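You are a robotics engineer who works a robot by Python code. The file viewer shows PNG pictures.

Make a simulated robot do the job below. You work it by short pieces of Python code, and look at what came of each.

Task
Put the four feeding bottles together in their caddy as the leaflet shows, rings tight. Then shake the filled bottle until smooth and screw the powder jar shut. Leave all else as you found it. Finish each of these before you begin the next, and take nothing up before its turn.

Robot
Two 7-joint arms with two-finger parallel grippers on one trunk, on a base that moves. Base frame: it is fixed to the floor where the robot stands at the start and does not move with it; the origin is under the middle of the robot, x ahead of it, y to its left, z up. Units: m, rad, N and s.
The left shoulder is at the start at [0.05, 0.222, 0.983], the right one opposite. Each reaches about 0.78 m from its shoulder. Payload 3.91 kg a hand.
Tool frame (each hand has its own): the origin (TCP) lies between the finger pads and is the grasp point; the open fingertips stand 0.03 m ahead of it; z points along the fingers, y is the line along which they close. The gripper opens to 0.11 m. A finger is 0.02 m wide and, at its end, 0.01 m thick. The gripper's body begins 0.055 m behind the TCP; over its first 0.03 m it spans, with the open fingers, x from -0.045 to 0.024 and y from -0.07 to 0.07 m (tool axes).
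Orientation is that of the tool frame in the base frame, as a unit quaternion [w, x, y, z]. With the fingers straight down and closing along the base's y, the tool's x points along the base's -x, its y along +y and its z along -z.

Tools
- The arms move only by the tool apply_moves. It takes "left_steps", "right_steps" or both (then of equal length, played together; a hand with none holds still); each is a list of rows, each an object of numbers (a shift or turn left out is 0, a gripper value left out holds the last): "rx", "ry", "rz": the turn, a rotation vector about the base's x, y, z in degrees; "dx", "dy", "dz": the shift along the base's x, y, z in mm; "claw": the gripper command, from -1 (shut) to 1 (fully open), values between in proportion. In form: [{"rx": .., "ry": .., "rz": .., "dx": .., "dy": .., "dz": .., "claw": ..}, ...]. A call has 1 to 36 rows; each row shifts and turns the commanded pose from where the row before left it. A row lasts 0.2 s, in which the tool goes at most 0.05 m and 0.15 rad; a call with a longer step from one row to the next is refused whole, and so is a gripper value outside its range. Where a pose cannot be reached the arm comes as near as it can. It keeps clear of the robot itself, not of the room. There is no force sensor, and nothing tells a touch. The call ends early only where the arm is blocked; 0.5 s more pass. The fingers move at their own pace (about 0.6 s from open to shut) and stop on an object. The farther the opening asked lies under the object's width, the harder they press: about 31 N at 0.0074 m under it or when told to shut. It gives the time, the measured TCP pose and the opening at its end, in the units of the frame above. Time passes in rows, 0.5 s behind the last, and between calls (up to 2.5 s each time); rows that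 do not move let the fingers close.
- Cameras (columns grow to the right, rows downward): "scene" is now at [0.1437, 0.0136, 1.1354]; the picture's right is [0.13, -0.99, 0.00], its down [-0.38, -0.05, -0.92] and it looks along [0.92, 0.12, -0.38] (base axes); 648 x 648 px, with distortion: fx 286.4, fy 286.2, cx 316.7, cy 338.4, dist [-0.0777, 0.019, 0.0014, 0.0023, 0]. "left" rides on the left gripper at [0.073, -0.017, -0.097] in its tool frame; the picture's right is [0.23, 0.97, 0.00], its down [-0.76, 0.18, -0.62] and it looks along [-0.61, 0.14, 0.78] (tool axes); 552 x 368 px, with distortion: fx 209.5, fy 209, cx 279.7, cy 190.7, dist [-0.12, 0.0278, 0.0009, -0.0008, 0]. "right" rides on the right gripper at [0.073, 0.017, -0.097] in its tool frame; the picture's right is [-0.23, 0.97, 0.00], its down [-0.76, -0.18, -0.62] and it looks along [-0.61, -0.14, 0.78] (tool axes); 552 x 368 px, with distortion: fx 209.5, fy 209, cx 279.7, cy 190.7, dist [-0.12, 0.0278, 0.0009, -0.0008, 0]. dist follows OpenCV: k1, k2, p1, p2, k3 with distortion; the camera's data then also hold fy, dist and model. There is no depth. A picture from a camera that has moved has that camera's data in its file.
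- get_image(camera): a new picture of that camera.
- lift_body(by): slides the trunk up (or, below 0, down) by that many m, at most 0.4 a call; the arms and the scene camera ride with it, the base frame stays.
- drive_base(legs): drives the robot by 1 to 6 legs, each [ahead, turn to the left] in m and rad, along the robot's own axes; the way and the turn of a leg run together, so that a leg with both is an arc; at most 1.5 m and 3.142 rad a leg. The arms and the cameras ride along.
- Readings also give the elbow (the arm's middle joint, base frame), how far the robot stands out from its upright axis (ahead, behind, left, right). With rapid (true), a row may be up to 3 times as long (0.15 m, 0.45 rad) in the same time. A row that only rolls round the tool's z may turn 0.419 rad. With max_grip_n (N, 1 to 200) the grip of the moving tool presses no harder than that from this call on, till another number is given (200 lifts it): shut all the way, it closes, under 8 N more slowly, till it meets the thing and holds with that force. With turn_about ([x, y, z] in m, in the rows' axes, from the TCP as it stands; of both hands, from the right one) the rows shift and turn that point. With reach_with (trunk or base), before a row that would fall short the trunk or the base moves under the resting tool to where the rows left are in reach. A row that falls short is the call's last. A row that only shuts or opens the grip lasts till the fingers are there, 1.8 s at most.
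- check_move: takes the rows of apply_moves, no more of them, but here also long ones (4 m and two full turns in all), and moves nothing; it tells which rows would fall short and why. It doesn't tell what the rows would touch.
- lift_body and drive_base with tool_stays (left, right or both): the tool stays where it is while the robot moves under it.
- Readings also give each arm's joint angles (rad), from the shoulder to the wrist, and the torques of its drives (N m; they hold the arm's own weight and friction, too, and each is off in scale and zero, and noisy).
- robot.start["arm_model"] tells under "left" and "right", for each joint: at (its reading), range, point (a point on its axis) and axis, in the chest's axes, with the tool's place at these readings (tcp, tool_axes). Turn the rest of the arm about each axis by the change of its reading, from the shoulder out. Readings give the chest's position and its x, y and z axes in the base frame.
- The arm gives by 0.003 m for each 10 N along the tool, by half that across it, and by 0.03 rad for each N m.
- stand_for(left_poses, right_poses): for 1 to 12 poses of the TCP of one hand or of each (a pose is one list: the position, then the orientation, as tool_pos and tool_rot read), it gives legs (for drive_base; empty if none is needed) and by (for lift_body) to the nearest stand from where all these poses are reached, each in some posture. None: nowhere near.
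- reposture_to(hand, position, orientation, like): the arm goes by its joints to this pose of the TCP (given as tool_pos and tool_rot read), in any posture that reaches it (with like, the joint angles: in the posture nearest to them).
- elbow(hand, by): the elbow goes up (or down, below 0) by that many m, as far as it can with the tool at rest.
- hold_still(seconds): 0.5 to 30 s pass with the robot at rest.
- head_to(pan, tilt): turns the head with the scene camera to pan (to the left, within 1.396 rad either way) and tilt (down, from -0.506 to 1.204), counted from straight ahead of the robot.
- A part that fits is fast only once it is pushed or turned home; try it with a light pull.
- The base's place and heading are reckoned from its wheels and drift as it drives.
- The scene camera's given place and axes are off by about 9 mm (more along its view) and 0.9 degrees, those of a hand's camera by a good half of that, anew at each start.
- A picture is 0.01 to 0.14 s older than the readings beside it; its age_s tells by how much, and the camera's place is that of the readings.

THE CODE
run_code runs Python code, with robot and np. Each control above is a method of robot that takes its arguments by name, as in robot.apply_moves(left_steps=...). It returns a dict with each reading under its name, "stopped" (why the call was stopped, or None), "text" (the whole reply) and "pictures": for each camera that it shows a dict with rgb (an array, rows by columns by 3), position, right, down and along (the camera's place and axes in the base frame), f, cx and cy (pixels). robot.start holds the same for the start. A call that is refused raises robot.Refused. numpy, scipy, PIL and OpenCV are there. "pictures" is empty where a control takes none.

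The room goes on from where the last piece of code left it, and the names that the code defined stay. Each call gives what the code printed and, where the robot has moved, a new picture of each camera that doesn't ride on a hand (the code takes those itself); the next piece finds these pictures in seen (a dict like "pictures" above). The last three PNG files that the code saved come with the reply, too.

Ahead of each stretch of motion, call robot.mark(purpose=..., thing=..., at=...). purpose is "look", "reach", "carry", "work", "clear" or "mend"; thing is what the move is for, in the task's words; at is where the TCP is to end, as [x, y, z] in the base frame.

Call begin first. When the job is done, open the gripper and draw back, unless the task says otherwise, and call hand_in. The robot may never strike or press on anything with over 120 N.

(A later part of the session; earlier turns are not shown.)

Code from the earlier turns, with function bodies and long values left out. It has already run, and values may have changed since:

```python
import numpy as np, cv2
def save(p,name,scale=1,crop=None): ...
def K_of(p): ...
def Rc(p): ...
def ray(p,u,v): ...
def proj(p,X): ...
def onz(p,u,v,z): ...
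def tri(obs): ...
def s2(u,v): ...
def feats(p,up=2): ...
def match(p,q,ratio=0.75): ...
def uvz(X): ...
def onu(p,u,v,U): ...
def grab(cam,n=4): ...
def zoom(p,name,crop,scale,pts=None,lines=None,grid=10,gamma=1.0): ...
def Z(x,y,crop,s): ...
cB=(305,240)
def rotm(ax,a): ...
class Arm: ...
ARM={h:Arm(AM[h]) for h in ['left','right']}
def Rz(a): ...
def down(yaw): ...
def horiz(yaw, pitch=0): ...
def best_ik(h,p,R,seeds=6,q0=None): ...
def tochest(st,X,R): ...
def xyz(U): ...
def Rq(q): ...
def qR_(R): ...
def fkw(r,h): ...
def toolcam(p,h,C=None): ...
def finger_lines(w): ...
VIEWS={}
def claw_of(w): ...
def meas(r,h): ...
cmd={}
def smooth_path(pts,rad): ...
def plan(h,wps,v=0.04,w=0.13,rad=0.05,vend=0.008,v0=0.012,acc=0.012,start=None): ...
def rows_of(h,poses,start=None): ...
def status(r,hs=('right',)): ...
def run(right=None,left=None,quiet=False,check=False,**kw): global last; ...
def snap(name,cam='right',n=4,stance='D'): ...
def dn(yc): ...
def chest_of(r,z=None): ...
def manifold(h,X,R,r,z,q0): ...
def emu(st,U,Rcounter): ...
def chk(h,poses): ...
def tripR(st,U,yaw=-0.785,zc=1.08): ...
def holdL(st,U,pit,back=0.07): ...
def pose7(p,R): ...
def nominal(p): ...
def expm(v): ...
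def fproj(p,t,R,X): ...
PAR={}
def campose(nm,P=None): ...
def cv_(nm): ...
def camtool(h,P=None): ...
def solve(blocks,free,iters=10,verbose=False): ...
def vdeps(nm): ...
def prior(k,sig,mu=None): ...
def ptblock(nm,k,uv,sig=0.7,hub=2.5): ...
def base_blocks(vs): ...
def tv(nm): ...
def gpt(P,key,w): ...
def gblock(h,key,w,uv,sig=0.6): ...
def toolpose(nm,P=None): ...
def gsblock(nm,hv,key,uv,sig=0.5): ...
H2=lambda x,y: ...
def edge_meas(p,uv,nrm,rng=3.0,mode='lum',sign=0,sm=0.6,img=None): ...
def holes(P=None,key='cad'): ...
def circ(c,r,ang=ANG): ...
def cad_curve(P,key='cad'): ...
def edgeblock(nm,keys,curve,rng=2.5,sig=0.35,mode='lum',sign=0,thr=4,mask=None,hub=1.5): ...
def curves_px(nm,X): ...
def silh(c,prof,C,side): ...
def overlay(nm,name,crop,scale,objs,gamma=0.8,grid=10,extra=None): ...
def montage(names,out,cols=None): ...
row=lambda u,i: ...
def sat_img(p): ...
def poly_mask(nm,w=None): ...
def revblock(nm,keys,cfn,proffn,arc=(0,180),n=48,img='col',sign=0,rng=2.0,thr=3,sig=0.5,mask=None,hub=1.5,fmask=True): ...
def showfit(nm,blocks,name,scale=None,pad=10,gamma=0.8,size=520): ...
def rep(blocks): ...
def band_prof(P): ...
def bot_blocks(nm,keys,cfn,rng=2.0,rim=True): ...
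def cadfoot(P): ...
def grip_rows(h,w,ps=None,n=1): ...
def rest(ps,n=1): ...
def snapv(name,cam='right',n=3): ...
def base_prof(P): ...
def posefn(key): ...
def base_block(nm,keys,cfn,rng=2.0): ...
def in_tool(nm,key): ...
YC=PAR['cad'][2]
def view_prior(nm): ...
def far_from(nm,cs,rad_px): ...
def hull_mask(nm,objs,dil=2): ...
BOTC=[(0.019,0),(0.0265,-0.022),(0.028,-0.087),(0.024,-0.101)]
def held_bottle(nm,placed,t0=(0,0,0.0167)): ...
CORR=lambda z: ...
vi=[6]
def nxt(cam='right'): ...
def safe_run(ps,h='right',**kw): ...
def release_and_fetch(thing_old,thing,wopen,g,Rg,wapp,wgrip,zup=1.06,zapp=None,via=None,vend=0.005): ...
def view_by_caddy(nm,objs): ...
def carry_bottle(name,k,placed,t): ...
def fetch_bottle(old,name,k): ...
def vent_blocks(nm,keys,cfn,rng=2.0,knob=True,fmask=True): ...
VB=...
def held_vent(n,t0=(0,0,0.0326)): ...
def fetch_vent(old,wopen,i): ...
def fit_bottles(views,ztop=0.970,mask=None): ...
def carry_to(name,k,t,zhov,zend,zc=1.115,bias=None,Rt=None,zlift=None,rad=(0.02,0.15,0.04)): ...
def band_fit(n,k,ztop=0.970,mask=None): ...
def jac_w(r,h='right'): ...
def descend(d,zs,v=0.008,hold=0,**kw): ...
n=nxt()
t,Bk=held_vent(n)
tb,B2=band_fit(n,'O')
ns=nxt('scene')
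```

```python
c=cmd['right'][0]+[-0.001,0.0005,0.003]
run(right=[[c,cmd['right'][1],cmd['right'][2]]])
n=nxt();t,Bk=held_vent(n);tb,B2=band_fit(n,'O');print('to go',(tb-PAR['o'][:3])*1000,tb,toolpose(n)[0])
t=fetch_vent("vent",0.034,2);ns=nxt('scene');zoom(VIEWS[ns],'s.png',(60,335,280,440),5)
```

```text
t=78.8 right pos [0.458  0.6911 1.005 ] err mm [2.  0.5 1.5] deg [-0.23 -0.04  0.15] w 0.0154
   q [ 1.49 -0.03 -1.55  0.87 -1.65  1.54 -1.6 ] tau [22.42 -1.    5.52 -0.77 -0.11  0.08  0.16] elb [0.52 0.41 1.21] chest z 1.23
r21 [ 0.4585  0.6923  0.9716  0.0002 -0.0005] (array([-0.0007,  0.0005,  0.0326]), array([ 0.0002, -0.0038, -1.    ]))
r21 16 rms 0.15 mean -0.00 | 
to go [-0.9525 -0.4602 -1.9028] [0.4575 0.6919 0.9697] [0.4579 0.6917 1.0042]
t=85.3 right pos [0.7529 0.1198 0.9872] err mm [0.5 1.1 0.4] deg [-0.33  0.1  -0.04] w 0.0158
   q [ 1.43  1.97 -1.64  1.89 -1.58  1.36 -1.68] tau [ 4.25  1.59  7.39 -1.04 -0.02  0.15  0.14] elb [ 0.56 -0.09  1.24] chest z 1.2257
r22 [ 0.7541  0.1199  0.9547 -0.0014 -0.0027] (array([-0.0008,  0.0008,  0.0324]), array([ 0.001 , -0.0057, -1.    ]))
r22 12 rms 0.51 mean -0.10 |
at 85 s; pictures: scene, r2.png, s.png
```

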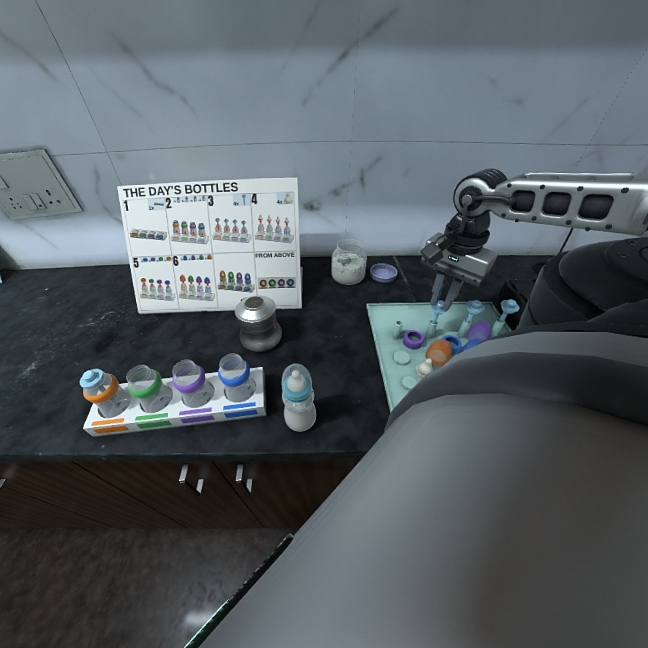

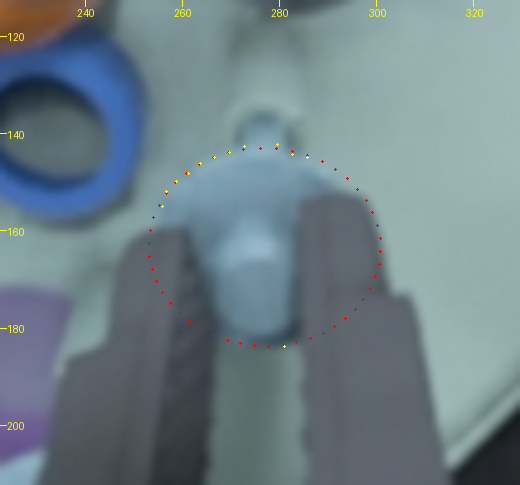

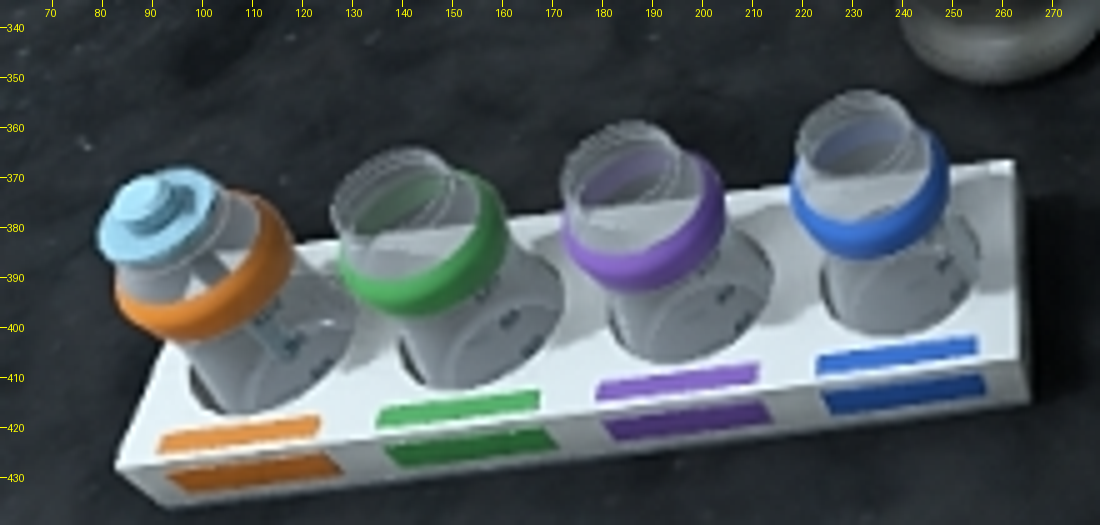

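```python
def place_vent(k,name,t):
    n=carry_to('vent, into the %s bottle'%name,k,(t[0],0.0002,0.032),1.027,1.003,zc=1.12)
    t2,Bk=held_vent(n);tb,B2=band_fit(n,k);d=tb-PAR['o'][:3];print('to go',d*1000,(tb[:2]-PAR['B'+k])*1000)
    assert np.linalg.norm(d[:2])<0.004
    descend(d,[1.02,0.9708+t2[2]-0.002])
    n=nxt();t2,Bk=held_vent(n);tb,B2=band_fit(n,k);print('seated: bottle-vent',(tb-PAR['o'][:3])*1000,tb)
    showfit(n,Bk+B2,'r2.png',pad=90,size=700);return n
n=place_vent('G','green',t)
def vent_on(n,k):
    tb,B2=band_fit(n,k);PAR['o']=np.r_[tb[:2],0.971,0,0];c0=PAR['o'].copy()
    for it in range(3):
        Bk=vent_blocks(n,['o'],posefn('o'),rng=3.0,knob=False);solve(Bk+[prior('o',[.003,.003,.0005,.003,.003],c0)],['o'],3)
    print(k,'bottle',tb,'vent-bottle',(PAR['o'][:3]-tb)*1000);rep(Bk+B2);return Bk+B2
b=vent_on(n,'O');showfit(n,b,'r.png')
```

```text
t=90.1 right pos [0.4803 0.6198 1.0266] err mm [ 0.9  1.6 -0.4] deg [-0.23 -0.04 -0.07] w 0.0158
   q [ 1.47  0.28 -1.48  1.36 -1.67  1.62 -1.42] tau [21.36 -0.15  7.32 -0.8   0.01  0.13  0.05] elb [0.59 0.35 1.21] chest z 1.2321
r24 [ 0.4816  0.6219  0.9946 -0.0006 -0.0019] (array([-0.0018,  0.0014,  0.0323]), array([ 0.0018, -0.0029, -1.    ]))
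r24 15 rms 0.26 mean -0.05 | 
to go [ -1.4075  -1.2064 -24.9301] [0.3507 2.0441]
t=91.2 right pos [0.4773 0.6157 1.0044] err mm [-0.7 -1.3  3.3] deg [-0.09 -0.13 -0.07] w 0.0158
   q [ 1.44  0.28 -1.5   1.37 -1.7   1.58 -1.41] tau [17.76 -0.93  5.04 -0.87 -0.03  0.08  0.06] elb [0.6  0.35 1.2 ] chest z 1.2334
r25 [ 0.4792  0.6178  0.9714  0.0004 -0.0011] (array([-0.002 ,  0.001 ,  0.0325]), array([-0.0002, -0.0016, -1.    ]))
r25 16 rms 0.17 mean 0.03 | 
seated: bottle-vent [-0.1176  0.1942 -1.8244] [0.4791 0.618  0.9695]
O bottle [0.4564 0.6902 0.9699] vent-bottle [0.6862 1.1757 1.0213]
r25 48 rms 0.16 mean 0.04 | r25 22 rms 0.31 mean 0.08 | r25 30 rms 0.52 mean 0.05 |
at 91 s; pictures: scene, r2.png, r.png
```

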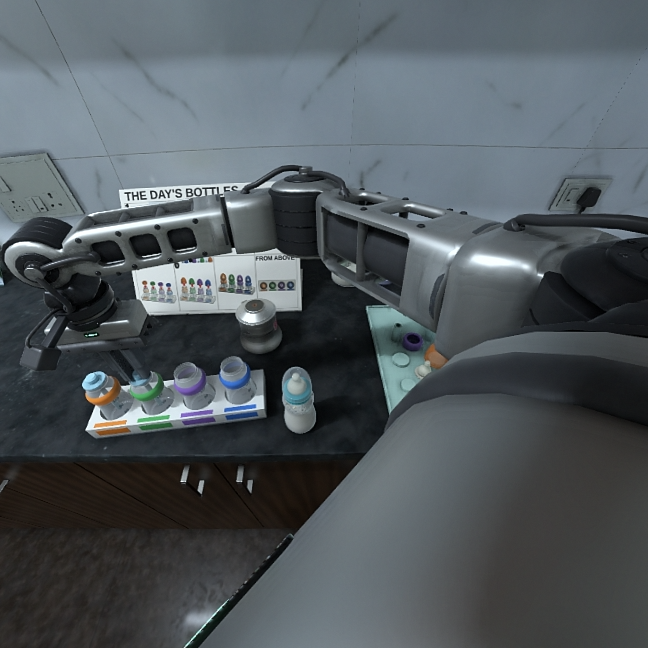

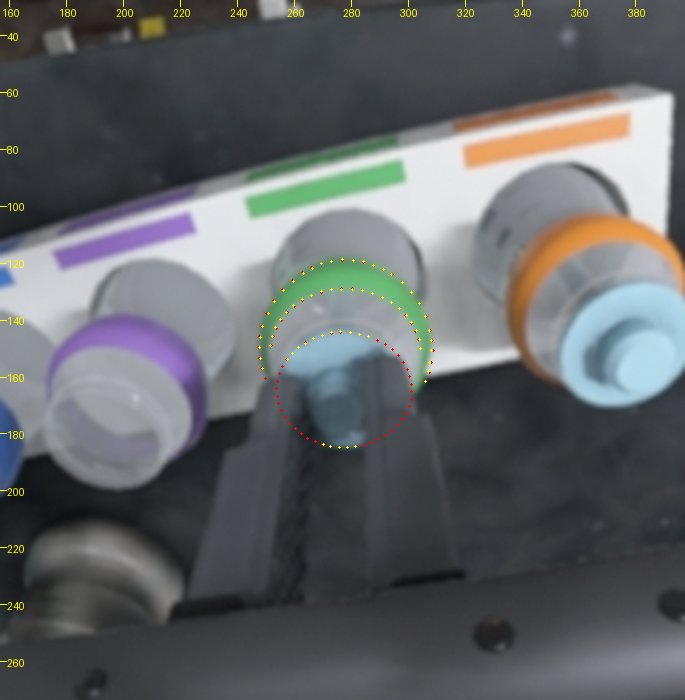

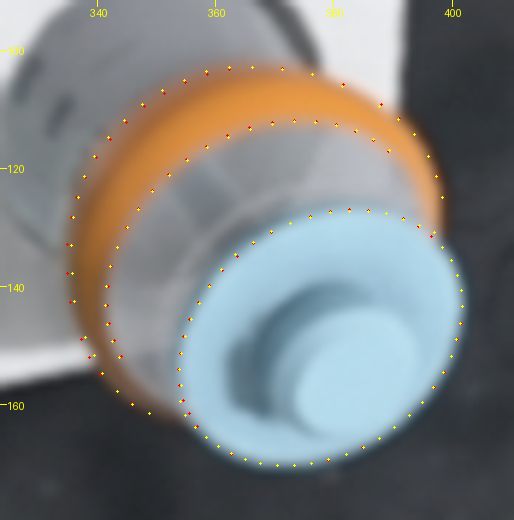

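```python
t=fetch_vent("vent",0.034,3)
```

```text
t=97.1 right pos [0.7675 0.0442 0.988 ] err mm [-0.6 -0.2  1.2] deg [-0.11  0.03  0.1 ] w 0.0158
   q [ 1.46  2.08 -1.72  1.75 -1.56  1.32 -1.94] tau [ 2.18  1.09  7.25 -1.21 -0.04  0.12  0.12] elb [ 0.53 -0.11  1.25] chest z 1.236
r26 [ 0.7679  0.0445  0.9554 -0.0022 -0.0034] (array([0.0005, 0.0008, 0.0323]), array([ 0.003 , -0.0021, -1.    ]))
r26 13 rms 0.36 mean -0.14 |
at 97 s; pictures: scene, r2.png
```

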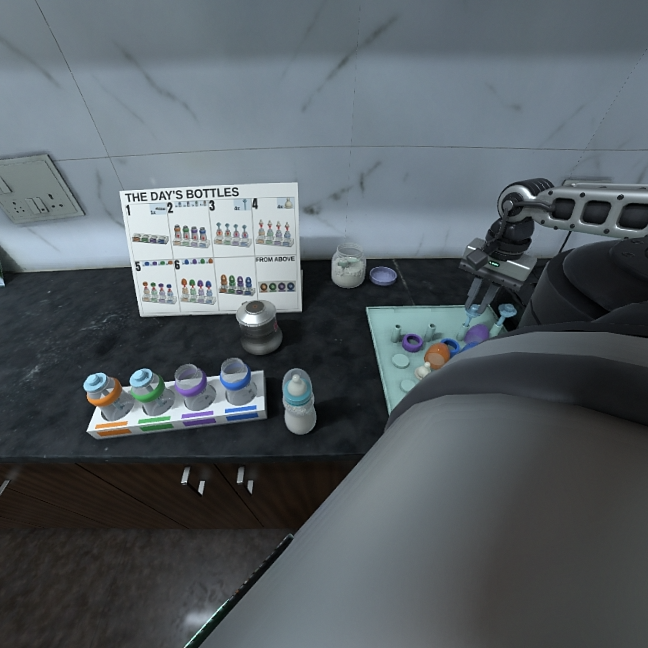

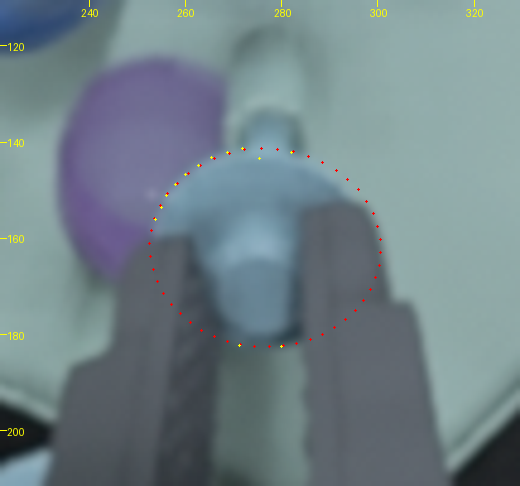

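```python
n=place_vent('P','purple',t)
b=vent_on(n,'G')
```

```text
t=101.9 right pos [0.5058 0.5469 1.0267] err mm [ 1.1 -0.4 -0.3] deg [ 0.02 -0.11 -0.2 ] w 0.0158
   q [ 1.45  0.53 -1.47  1.7  -1.67  1.63 -1.34] tau [19.57  0.37  7.65 -0.77 -0.06  0.12  0.08] elb [0.64 0.3  1.2 ] chest z 1.2336
r27 [ 0.5048  0.5494  0.9942 -0.0011  0.0005] (array([-0.0004,  0.0011,  0.0326]), array([-0.0032,  0.0019, -1.    ]))
r27 16 rms 0.14 mean 0.05 | 
to go [ -0.0131  -1.5206 -24.439 ] [0.6432 0.5868]
t=103.0 right pos [0.5048 0.546  1.0042] err mm [0.2 0.2 2.8] deg [ 0.15 -0.21 -0.2 ] w 0.0158
   q [ 1.41  0.54 -1.49  1.7  -1.71  1.59 -1.34] tau [17.15 -0.36  5.65 -0.53 -0.11  0.1   0.17] elb [0.64 0.29 1.19] chest z 1.2338
r28 [ 0.5049  0.547   0.9712 -0.0004  0.0006] (array([-0.0005,  0.0008,  0.0327]), array([-0.0043,  0.0025, -1.    ]))
r28 17 rms 0.09 mean 0.01 | 
seated: bottle-vent [-0.8857  0.7704 -1.6802] [0.504  0.5478 0.9695]
G bottle [0.4795 0.6173 0.9696] vent-bottle [0.7552 0.2956 1.2379]
r28 48 rms 0.13 mean -0.02 | r28 22 rms 0.29 mean -0.07 | r28 25 rms 0.43 mean 0.18 |
at 103 s; pictures: scene, r2.png
```

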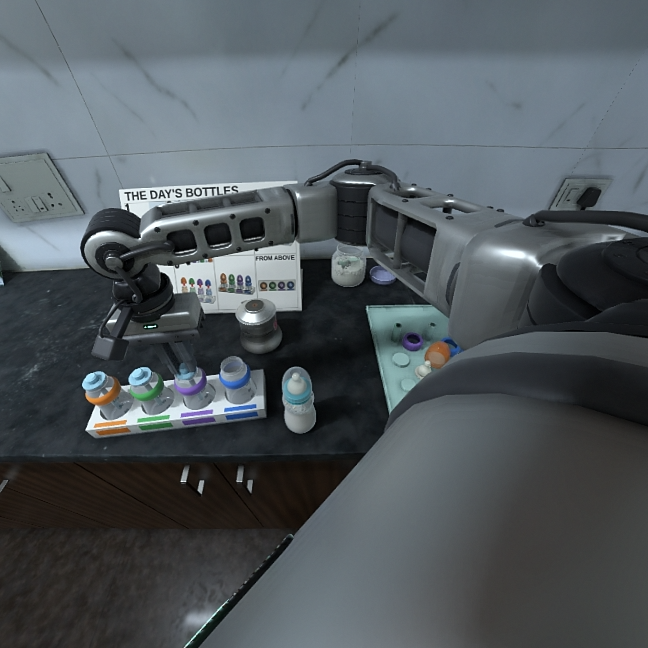

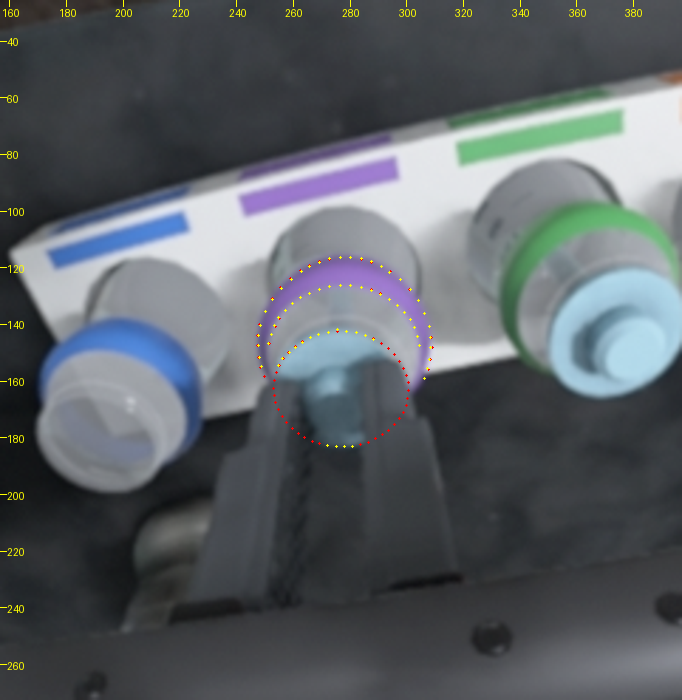

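```python
t=fetch_vent("vent",0.034,4);save(VIEWS['r%d'%vi[0]],'r.png',2)
```

```text
t=109.1 right pos [ 0.7837 -0.03    0.9873] err mm [0.1 0.2 0.5] deg [-0.17 -0.19 -0.15] w 0.0159
   q [ 1.52  2.14 -1.76  1.56 -1.54  1.34 -2.19] tau [ 0.55  0.72  7.32 -1.2  -0.04  0.12  0.12] elb [ 0.51 -0.11  1.24] chest z 1.2391
r29 [ 0.7848 -0.0313  0.9536  0.0052  0.0045] (array([-0.0016, -0.001 ,  0.0334]), array([-0.0109, -0.0032, -0.9999]))
r29 16 rms 0.25 mean 0.12 |
at 109 s; pictures: scene, r2.png, r.png
```

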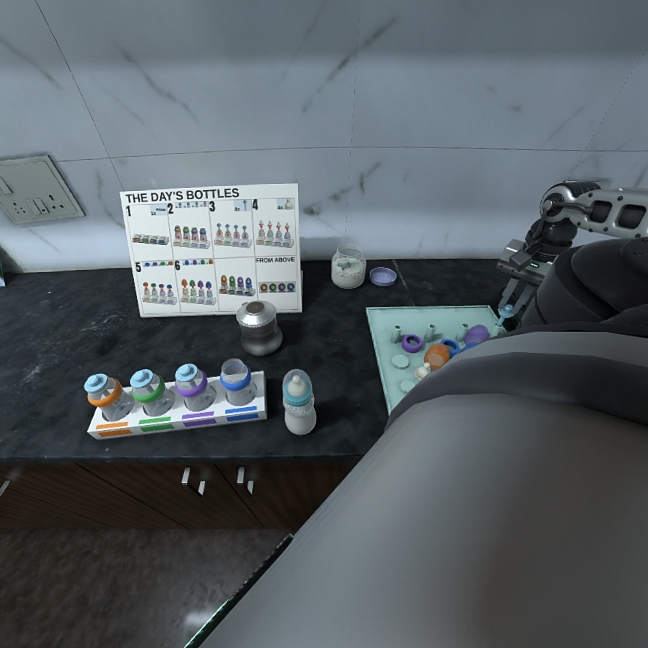

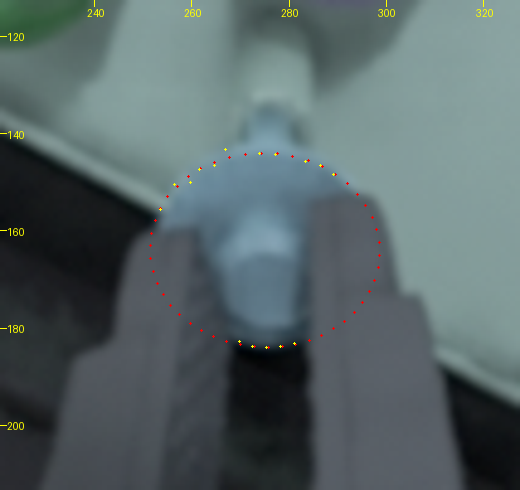

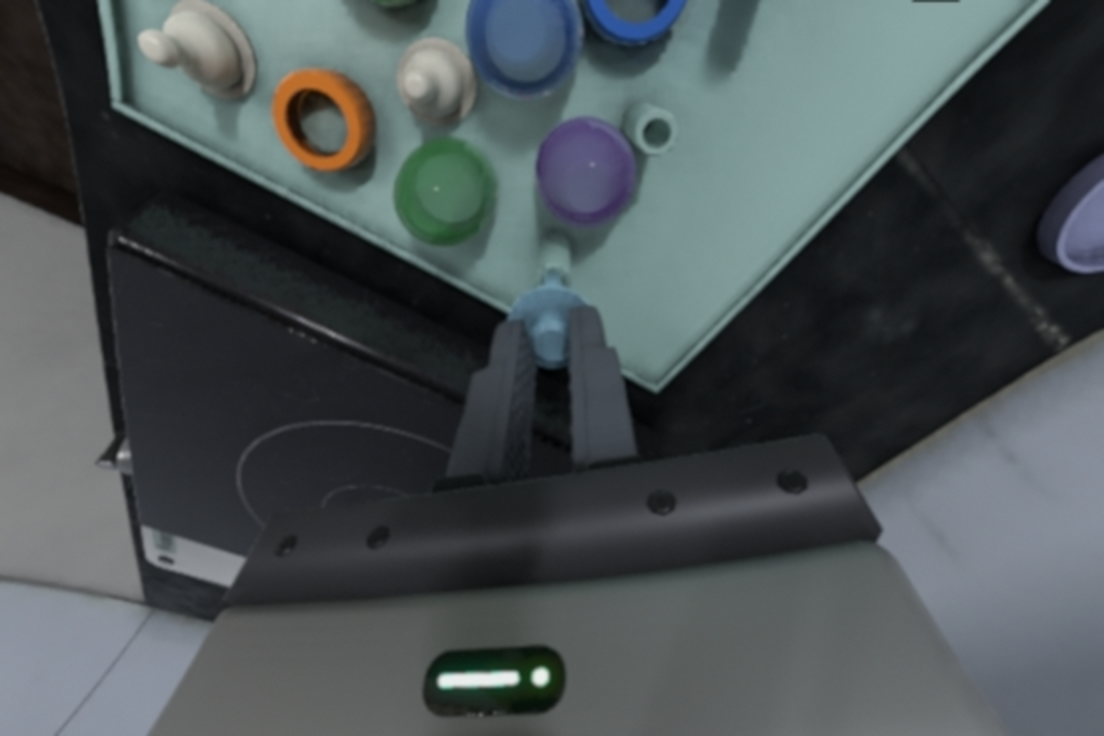

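```python
def tool_prior(n,key,t0,sig,sigt):
    x,R=toolpose(n);t0=np.array(t0);sig=np.array(sig)
    return ([key],lambda P:np.r_[(R.T@(P[key][:3]-x)-t0)/sig,P[key][3:5]/sigt],None)
def held_vent(n,t0=(0,0.0002,0.0326)):
    x,R=toolpose(n);c0=x+R@np.array(t0);PAR['o']=np.r_[c0,0,0]
    for it in range(3):
        Bk=vent_blocks(n,['o'],posefn('o'),rng=3.0 if it==0 else 2.0,knob=False)
        solve(Bk+[tool_prior(n,'o',t0,[.003,.0002,.0007],.01)],['o'],3)
    print(n,PAR['o'],in_tool(n,'o'));rep(Bk);return in_tool(n,'o')[0],Bk
n=place_vent('B','blue',np.array([-0.0008,0,0]))
b=vent_on(n,'P')
```

```text
t=114.0 right pos [0.5282 0.4766 1.0278] err mm [-1.2  0.7  0.8] deg [-0.06 -0.36  0.15] w 0.0159
   q [ 1.37  0.78 -1.41  1.97 -1.7   1.65 -1.33] tau [17.4   0.82  7.33 -0.51 -0.04  0.12  0.13] elb [0.67 0.22 1.2 ] chest z 1.2394
r30 [ 0.5288  0.4775  0.9942 -0.002   0.0013] (array([-0.0011,  0.0004,  0.0332]), array([-0.0068, -0.0015, -1.    ]))
r30 16 rms 0.75 mean 0.04 | 
to go [  1.6529  -0.1592 -24.3077] [0.7298 1.5958]
t=115.2 right pos [0.5308 0.4757 1.0033] err mm [-0.3 -0.   1.3] deg [-0.06 -0.36  0.15] w 0.0159
   q [ 1.34  0.78 -1.42  1.96 -1.73  1.62 -1.34] tau [15.69  0.52  5.46 -0.93 -0.06  0.13  0.04] elb [0.67 0.22 1.18] chest z 1.2341
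r31 [ 0.5317  0.4769  0.9704 -0.0038 -0.0032] (array([-0.0012,  0.0005,  0.0332]), array([-0.004 ,  0.0031, -1.    ]))
r31 16 rms 0.48 mean -0.05 | 
seated: bottle-vent [-0.7581 -0.1118 -0.9083] [0.5309 0.4768 0.9695]
P bottle [0.5045 0.5476 0.9695] vent-bottle [1.1242 0.2641 1.0719]
r31 48 rms 0.12 mean 0.02 | r31 22 rms 0.20 mean -0.03 | r31 28 rms 0.64 mean 0.31 |
at 115 s; pictures: scene, r2.png
```

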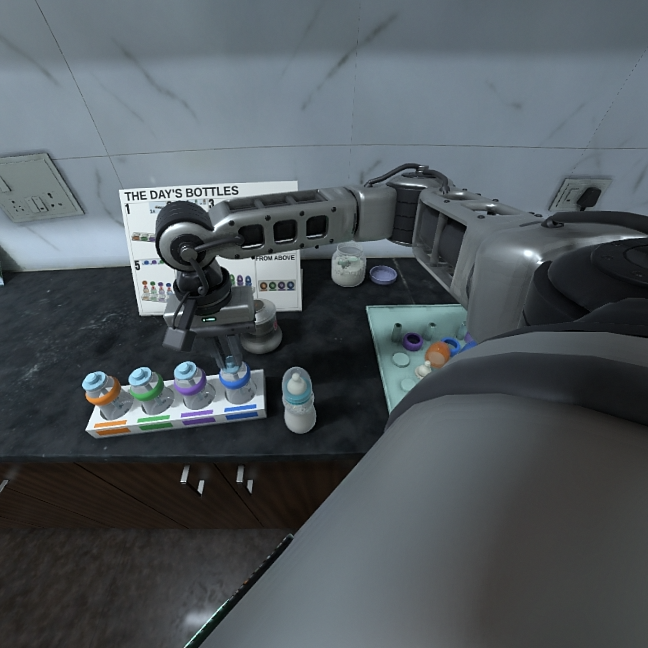

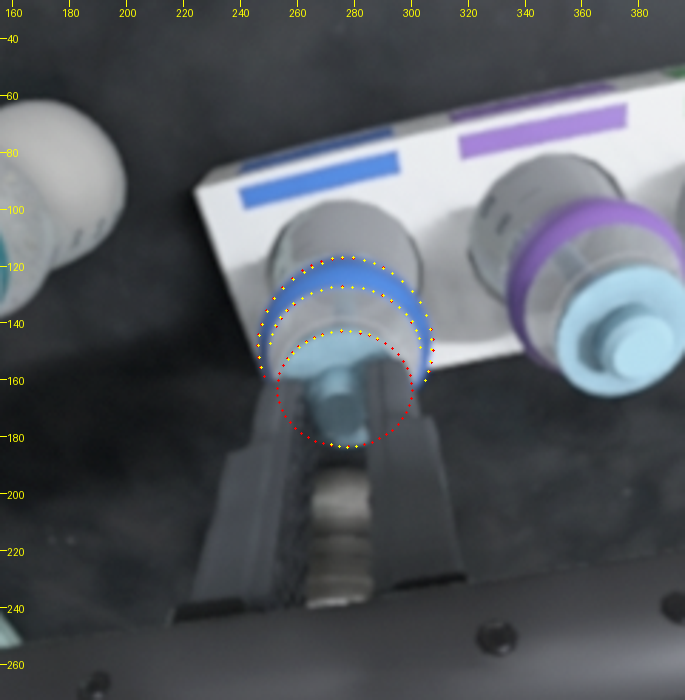

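```python
for i in range(1,5): PAR[f'T{i}']=PAR[f'teat{i}'][:2].copy();print(PAR[f'teat{i}'])
tc=[(0.019,0.870),(0.0145,0.876),(0.0125,0.883),(0.005,0.893),(0.0055,0.901)]
ob=[(np.r_[PAR[f'T{i}'],0],tc) for i in range(1,5)]
zoom(VIEWS['r3'],'a.png',(15,25,95,90),8,gamma=0.9);zoom(VIEWS['r29'],'b.png',(60,0,140,65),8,gamma=0.9)
overlay('r3','c.png',(15,25,95,90),8,ob);overlay('r29','d.png',(60,0,140,65),8,ob)
montage(['a.png','b.png','c.png','d.png'],'r.png',2)
zoom(VIEWS['s0'],'a.png',(255,332,295,378),14);overlay('s0','b.png',(255,332,295,378),14,ob);montage(['a.png','b.png'],'s.png')
zoom(VIEWS['r1'],'a.png',(5,75,75,155),8,gamma=0.9);overlay('r1','b.png',(5,75,75,155),8,ob);montage(['a.png','b.png'],'r2.png')
```

```text
[0.5856 0.1408 0.8992]
[0.6501 0.1349 0.8993]
[ 0.6888 -0.0094  0.8995]
[ 0.6037 -0.0669  0.9   ]
at 115 s; pictures: r.png, s.png, r2.png
```

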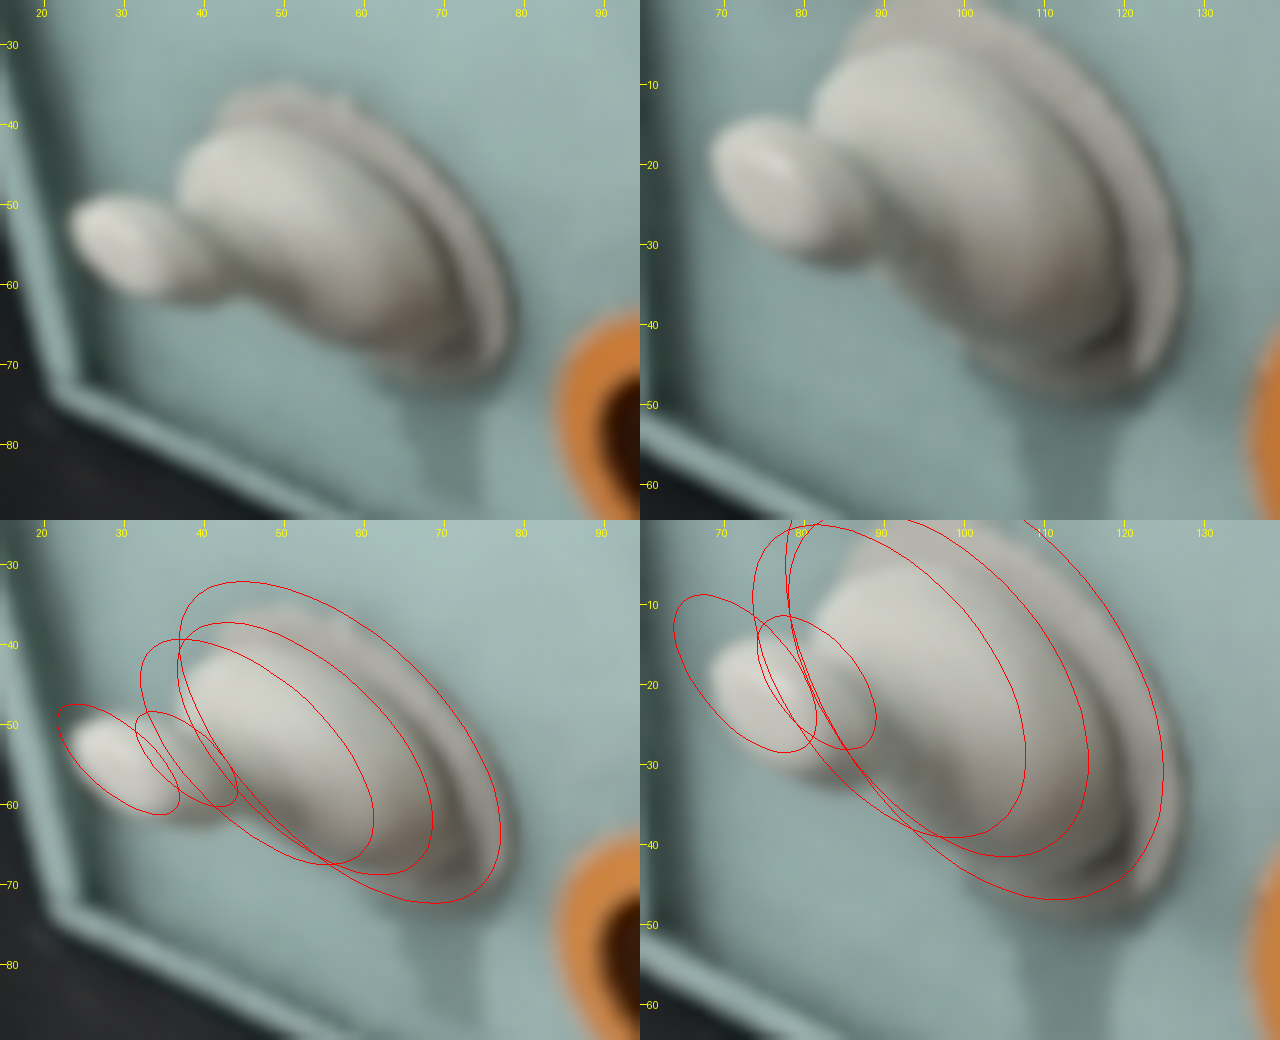

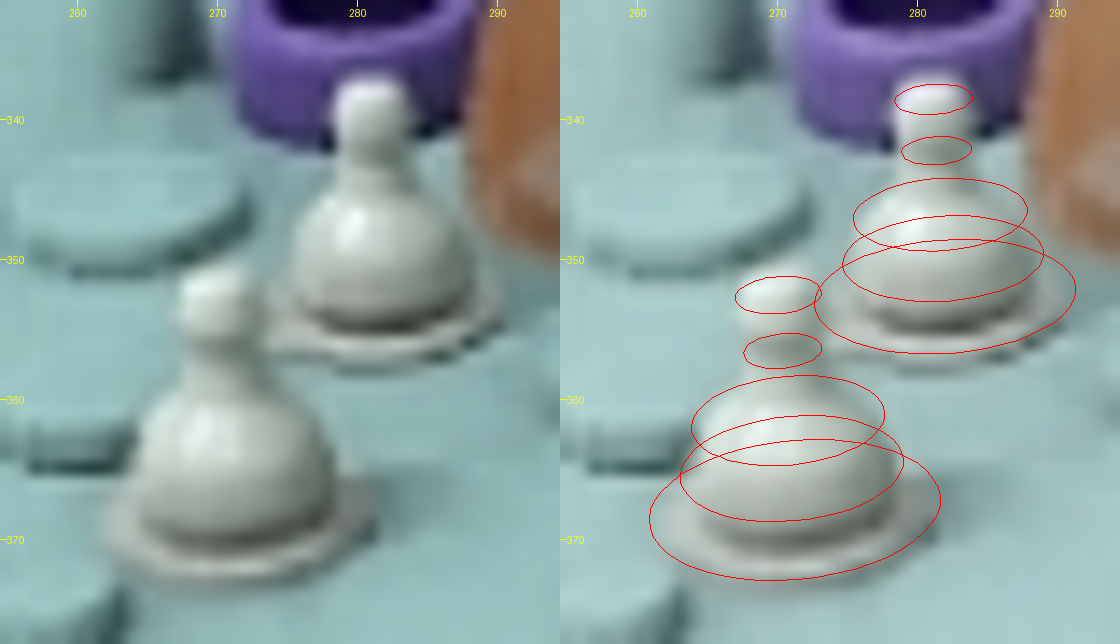

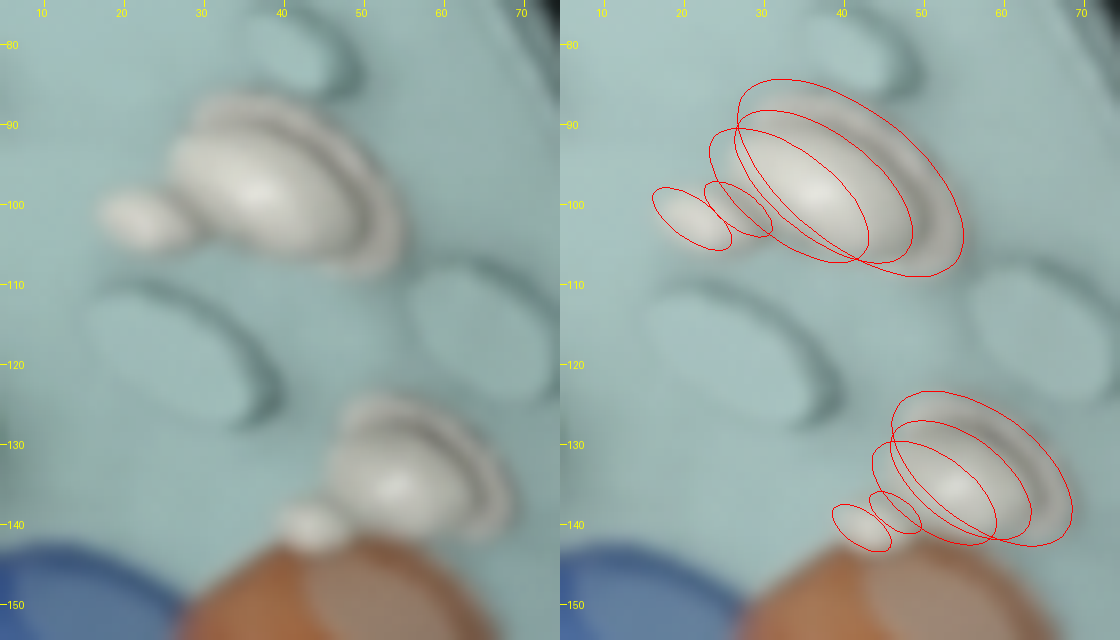

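```python
PAR['sh_teat']=np.array([0.869,0.018,0.0135,0.007,0.0135,0.005,0.029]) # flange z, r ; dome r, centre z, height ; bulb r, z
def dome_prof(P):
    z,rf,rd,zd,hd,rb,zb=P['sh_teat'];t=np.linspace(0,1.25,12);return np.stack([rd*np.cos(t),zd+hd*np.sin(t)],1)
def bulb_prof(P):
    z,rf,rd,zd,hd,rb,zb=P['sh_teat'];t=np.linspace(-0.5,1.5,12);return np.stack([rb*np.cos(t),zb+rb*np.sin(t)],1)
RG=[1,-1,0]
def teat_blocks(nm,keys,cfn,rng=2.0,mode=RG,sign=-1,thr=1.5):
    K=keys+['sh_teat']
    return [revblock(nm,K,cfn,lambda P:[P['sh_teat'][1],0],arc=(0,180),img=mode,sign=sign,rng=rng,thr=thr),
            revblock(nm,K,cfn,dome_prof,arc=(110,160),img=mode,sign=sign,rng=rng,thr=thr),
            revblock(nm,K,cfn,bulb_prof,arc=(80,180),n=24,img=mode,sign=sign,rng=rng,thr=thr)]
for i in range(1,5): PAR[f'T{i}']=PAR[f'teat{i}'][:2]+[0.001,-0.0005]
tvw={'r1':[1,2],'r2':[1,2,3,4],'r3':[3,4],'r29':[3,4],'r26':[3,4],'r22':[3,4],'r16':[2],'sC':[1,2,3,4],'sB':[1,2,3,4],'s0':[1,2,4],'sA':[1,4]}
fv=['r29','r26','r22','r16']
def vis(n,X):
    uv=curves_px(n,X);t,R=campose(n);return 8<uv[0]<VIEWS[n]['rgb'].shape[1]-8 and 0<uv[1]<VIEWS[n]['rgb'].shape[0]-8 and ((X-t)@R)[2]>0.05
for it in range(4):
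    TB=sum([teat_blocks(n,[f'T{i}'],lambda P,i=i:np.r_[P[f'T{i}'],P['sh_teat'][0]],rng=3 if it<2 else 1.5) for n,ii in tvw.items() for i in ii if vis(n,np.r_[PAR[f'T{i}'],0.88])],[])
    fr=['sh_teat','T1','T2','T3','T4']+['v_'+n for n in fv]
    sd=solve(TB+[view_prior(n) for n in fv]+[prior('sh_teat',[.003]*7,[0.869,0.018,0.0135,0.007,0.0135,0.005,0.029])],fr,3)
for k in fr: print(k,PAR[k])
showfit('r2',TB,'a.png',size=640);showfit('r29',TB,'b.png',size=640);montage(['a.png','b.png'],'r.png');showfit('sC',TB,'s.png',size=1000)
```

```text
sh_teat [ 0.8684  0.0183  0.0188 -0.0078  0.0264  0.0056  0.0302]
T1 [0.5867 0.1402]
T2 [0.6503 0.1346]
T3 [ 0.6896 -0.0099]
T4 [ 0.6058 -0.0675]
v_r29 [-0.0004  0.0002 -0.0001  0.0004  0.0013 -0.0024]
v_r26 [0.0001 0.0007 0.0002 0.0015 0.0015 0.0005]
v_r22 [-0.0009 -0.0002 -0.0001  0.0006  0.0017 -0.    ]
v_r16 [-0.0003 -0.0004  0.0003 -0.0002  0.0013 -0.0002]
at 115 s; pictures: r.png, s.png
```

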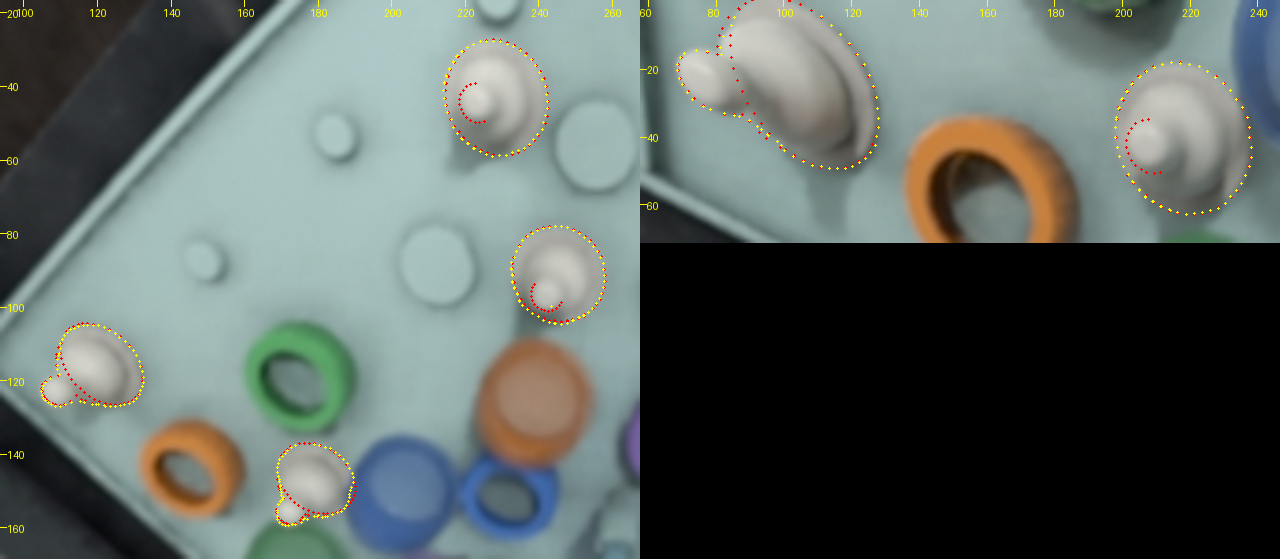

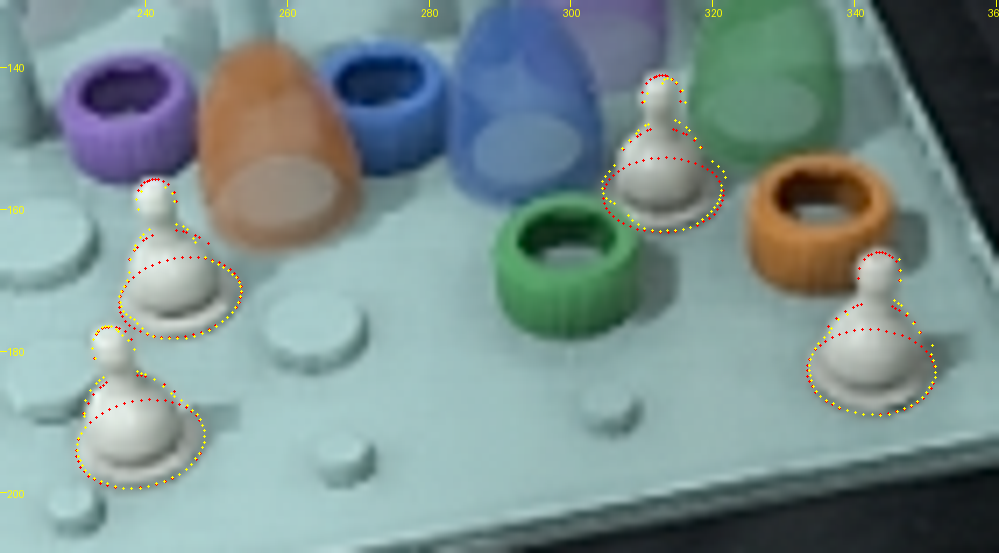

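```python
PAR['sh_teat']=np.array([0.8684,0.0183,0.0135,0.007,0.0135,0.0054,0.0302])
for k in 'OGPB': PAR['R'+k]=PAR['ring'+k][:2].copy()
PAR['sh_ring']=np.array([0.886,0.0145,0.0225,-0.002,0.0225,-0.018]) # top z, hole r, outer r top, its z, outer r bottom, its z
def ring_prof(P):
    z,ri,r1,z1,r2,z2=P['sh_ring'];return np.array([[r1-0.0015,0],[r1-0.0005,z1/2.5],[r1,z1],[r2,z2]])
def ring_blocks(nm,keys,cfn,rng=2.0,mask=None,inner=True):
    K=keys+['sh_ring']
    B=[revblock(nm,K,cfn,ring_prof,arc=(0,180),img='sat',sign=-1,rng=rng,thr=4,mask=mask)]
    if inner: B.append(revblock(nm,K,cfn,lambda P:[P['sh_ring'][1],0],arc=(0,180),img='col',rng=rng,thr=4,mask=mask))
    return B
capuv=dict(O=(420,575),B=(608,590),G=(797,608),P=(680,530))
for k,c in capuv.items(): PAR['C'+k]=onz(cv_('sB'),*Z(*c,cB,6),0.872)[:2];print(k,PAR['C'+k])
CZ=np.array([0,0.010,0.020,0.030,0.038,0.044,0.048,0.050])
PAR['sh_cap']=np.array([0.0245,0.0245,0.0235,0.021,0.018,0.014,0.009,0.050])
def cap_prof(P):
    s=P['sh_cap'];return np.stack([np.r_[s[:7],0.003],CZ*s[7]/0.05],1)
cc=[(r,z+0.868) for r,z in cap_prof(PAR)]
ob=[(np.r_[PAR['C'+k],0],cc) for k in 'OGPB']+[(np.r_[PAR['R'+k],0],[(0.0145,0.886),(0.0225,0.886),(0.0225,0.868)]) for k in 'OGPB']
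overlay('s0','s.png',(265,308,395,365),9,ob)
overlay('r2','r.png',(120,90,310,200),6,ob)
```

```text
O [0.6919 0.1052]
B [0.7093 0.0315]
G [ 0.7247 -0.0418]
P [0.7629 0.0083]
at 115 s; pictures: s.png, r.png
```

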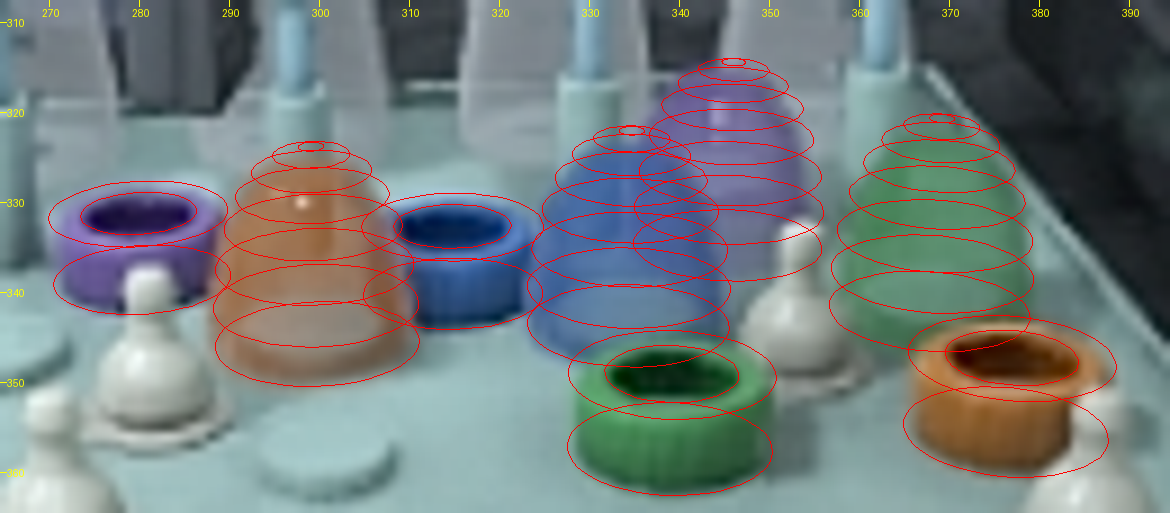

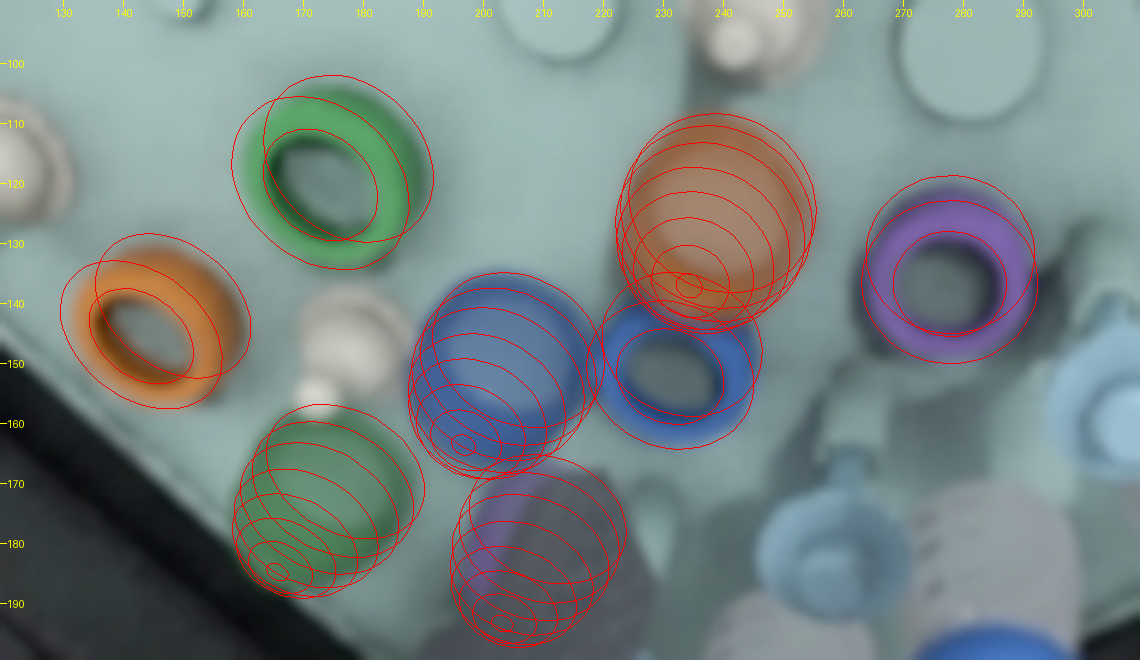

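```python
PAR['sh_ring']=np.array([0.8855,0.0137,0.021,-0.002,0.021,-0.0175]);ring0=PAR['sh_ring'].copy()
PAR['sh_cap']=np.array([0.0235,0.0235,0.0225,0.020,0.017,0.0135,0.009,0.050]);cap0=PAR['sh_cap'].copy()
ZT=0.868
def cap_blocks(nm,keys,cfn,rng=2.0,mask=None,img='sat'):
    return [revblock(nm,keys+['sh_cap'],cfn,cap_prof,arc=(0,180),n=72,img=img,sign=-1 if img=='sat' else 0,rng=rng,thr=3,mask=mask)]
def tray_objs(skip=None,gone=()):
    o={}
    for k in 'OGPB':
        o['C'+k]=(np.r_[PAR['C'+k],ZT],cap_prof(PAR).tolist());o['R'+k]=(np.r_[PAR['R'+k],PAR['sh_ring'][0]],[(0.021,0),(0.021,-0.0175)])
    for i in range(1,5):
        o[f'T{i}']=(np.r_[PAR[f'T{i}'],ZT],[(0.018,0),(0.013,0.012),(0.005,0.035)]);o[f'V{i}']=(np.r_[PAR[f'V{i}'],0.954],[(0.0185,0),(0.009,0.011),(0.012,-0.012)])
        o[f'Q{i}']=(np.r_[PAR[f'V{i}'],ZT],[(0.008,0),(0.008,0.043)])
    return [v for k,v in o.items() if k!=skip and k not in gone]
gone={'r16':['V1'],'r22':['V1','V2'],'r26':['V1','V2','V3'],'r29':['V1','V2','V3','V4']}
allv=['r1','r2','r3','r4','r7','r10','r13','r16','r22','r26','r29','sC','sB','s0','sA']
for it in range(4):
    RB=[]
    for n in allv:
        for k in 'OGPB':
            if vis(n,np.r_[PAR['R'+k],0.88]): RB+=ring_blocks(n,['R'+k],lambda P,k=k:np.r_[P['R'+k],P['sh_ring'][0]],rng=3 if it<2 else 1.5,mask=hull_mask(n,tray_objs('R'+k,gone.get(n,())),1))
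            if vis(n,np.r_[PAR['C'+k],0.89]): RB+=cap_blocks(n,['C'+k],lambda P,k=k:np.r_[P['C'+k],ZT],rng=3 if it<2 else 1.5,mask=hull_mask(n,tray_objs('C'+k,gone.get(n,())),1))
    fv=['r4','r7','r10','r13','r29','r26','r22','r16']
    fr=['sh_ring','sh_cap']+['R'+k for k in 'OGPB']+['C'+k for k in 'OGPB']+['v_'+n for n in fv]
    sd=solve(RB+VB+TB[::3]+[view_prior(n) for n in fv]+[prior('sh_ring',[.002]*6,ring0),prior('sh_cap',[.002]*8,cap0)],fr,2)
for k in fr[:10]: print(k,PAR[k])
showfit('r29',RB,'a.png',size=640);showfit('r16',RB,'b.png',size=640);showfit('r22',RB,'c.png',size=640);showfit('r26',RB,'d.png',size=640);montage(['a.png','b.png','c.png','d.png'],'r.png',2);showfit('s0',RB,'s.png',size=1100)
```

```text
code35:13: RuntimeWarning: invalid value encountered in cast
  cv2.fillConvexPoly(M,cv2.convexHull(Q.round().astype(np.int32)),1)
sh_ring [ 0.8853  0.014   0.0204 -0.0008  0.02   -0.0164]
sh_cap [0.023  0.0234 0.0223 0.0207 0.0171 0.0137 0.0111 0.0457]
RO [ 0.6606 -0.0555]
RG [0.6452 0.0187]
RP [0.7278 0.1551]
RB [0.7259 0.0763]
CO [0.6919 0.1063]
CG [ 0.7227 -0.0429]
CP [0.7623 0.011 ]
CB [0.7073 0.0315]
at 115 s; pictures: r.png, s.png
```

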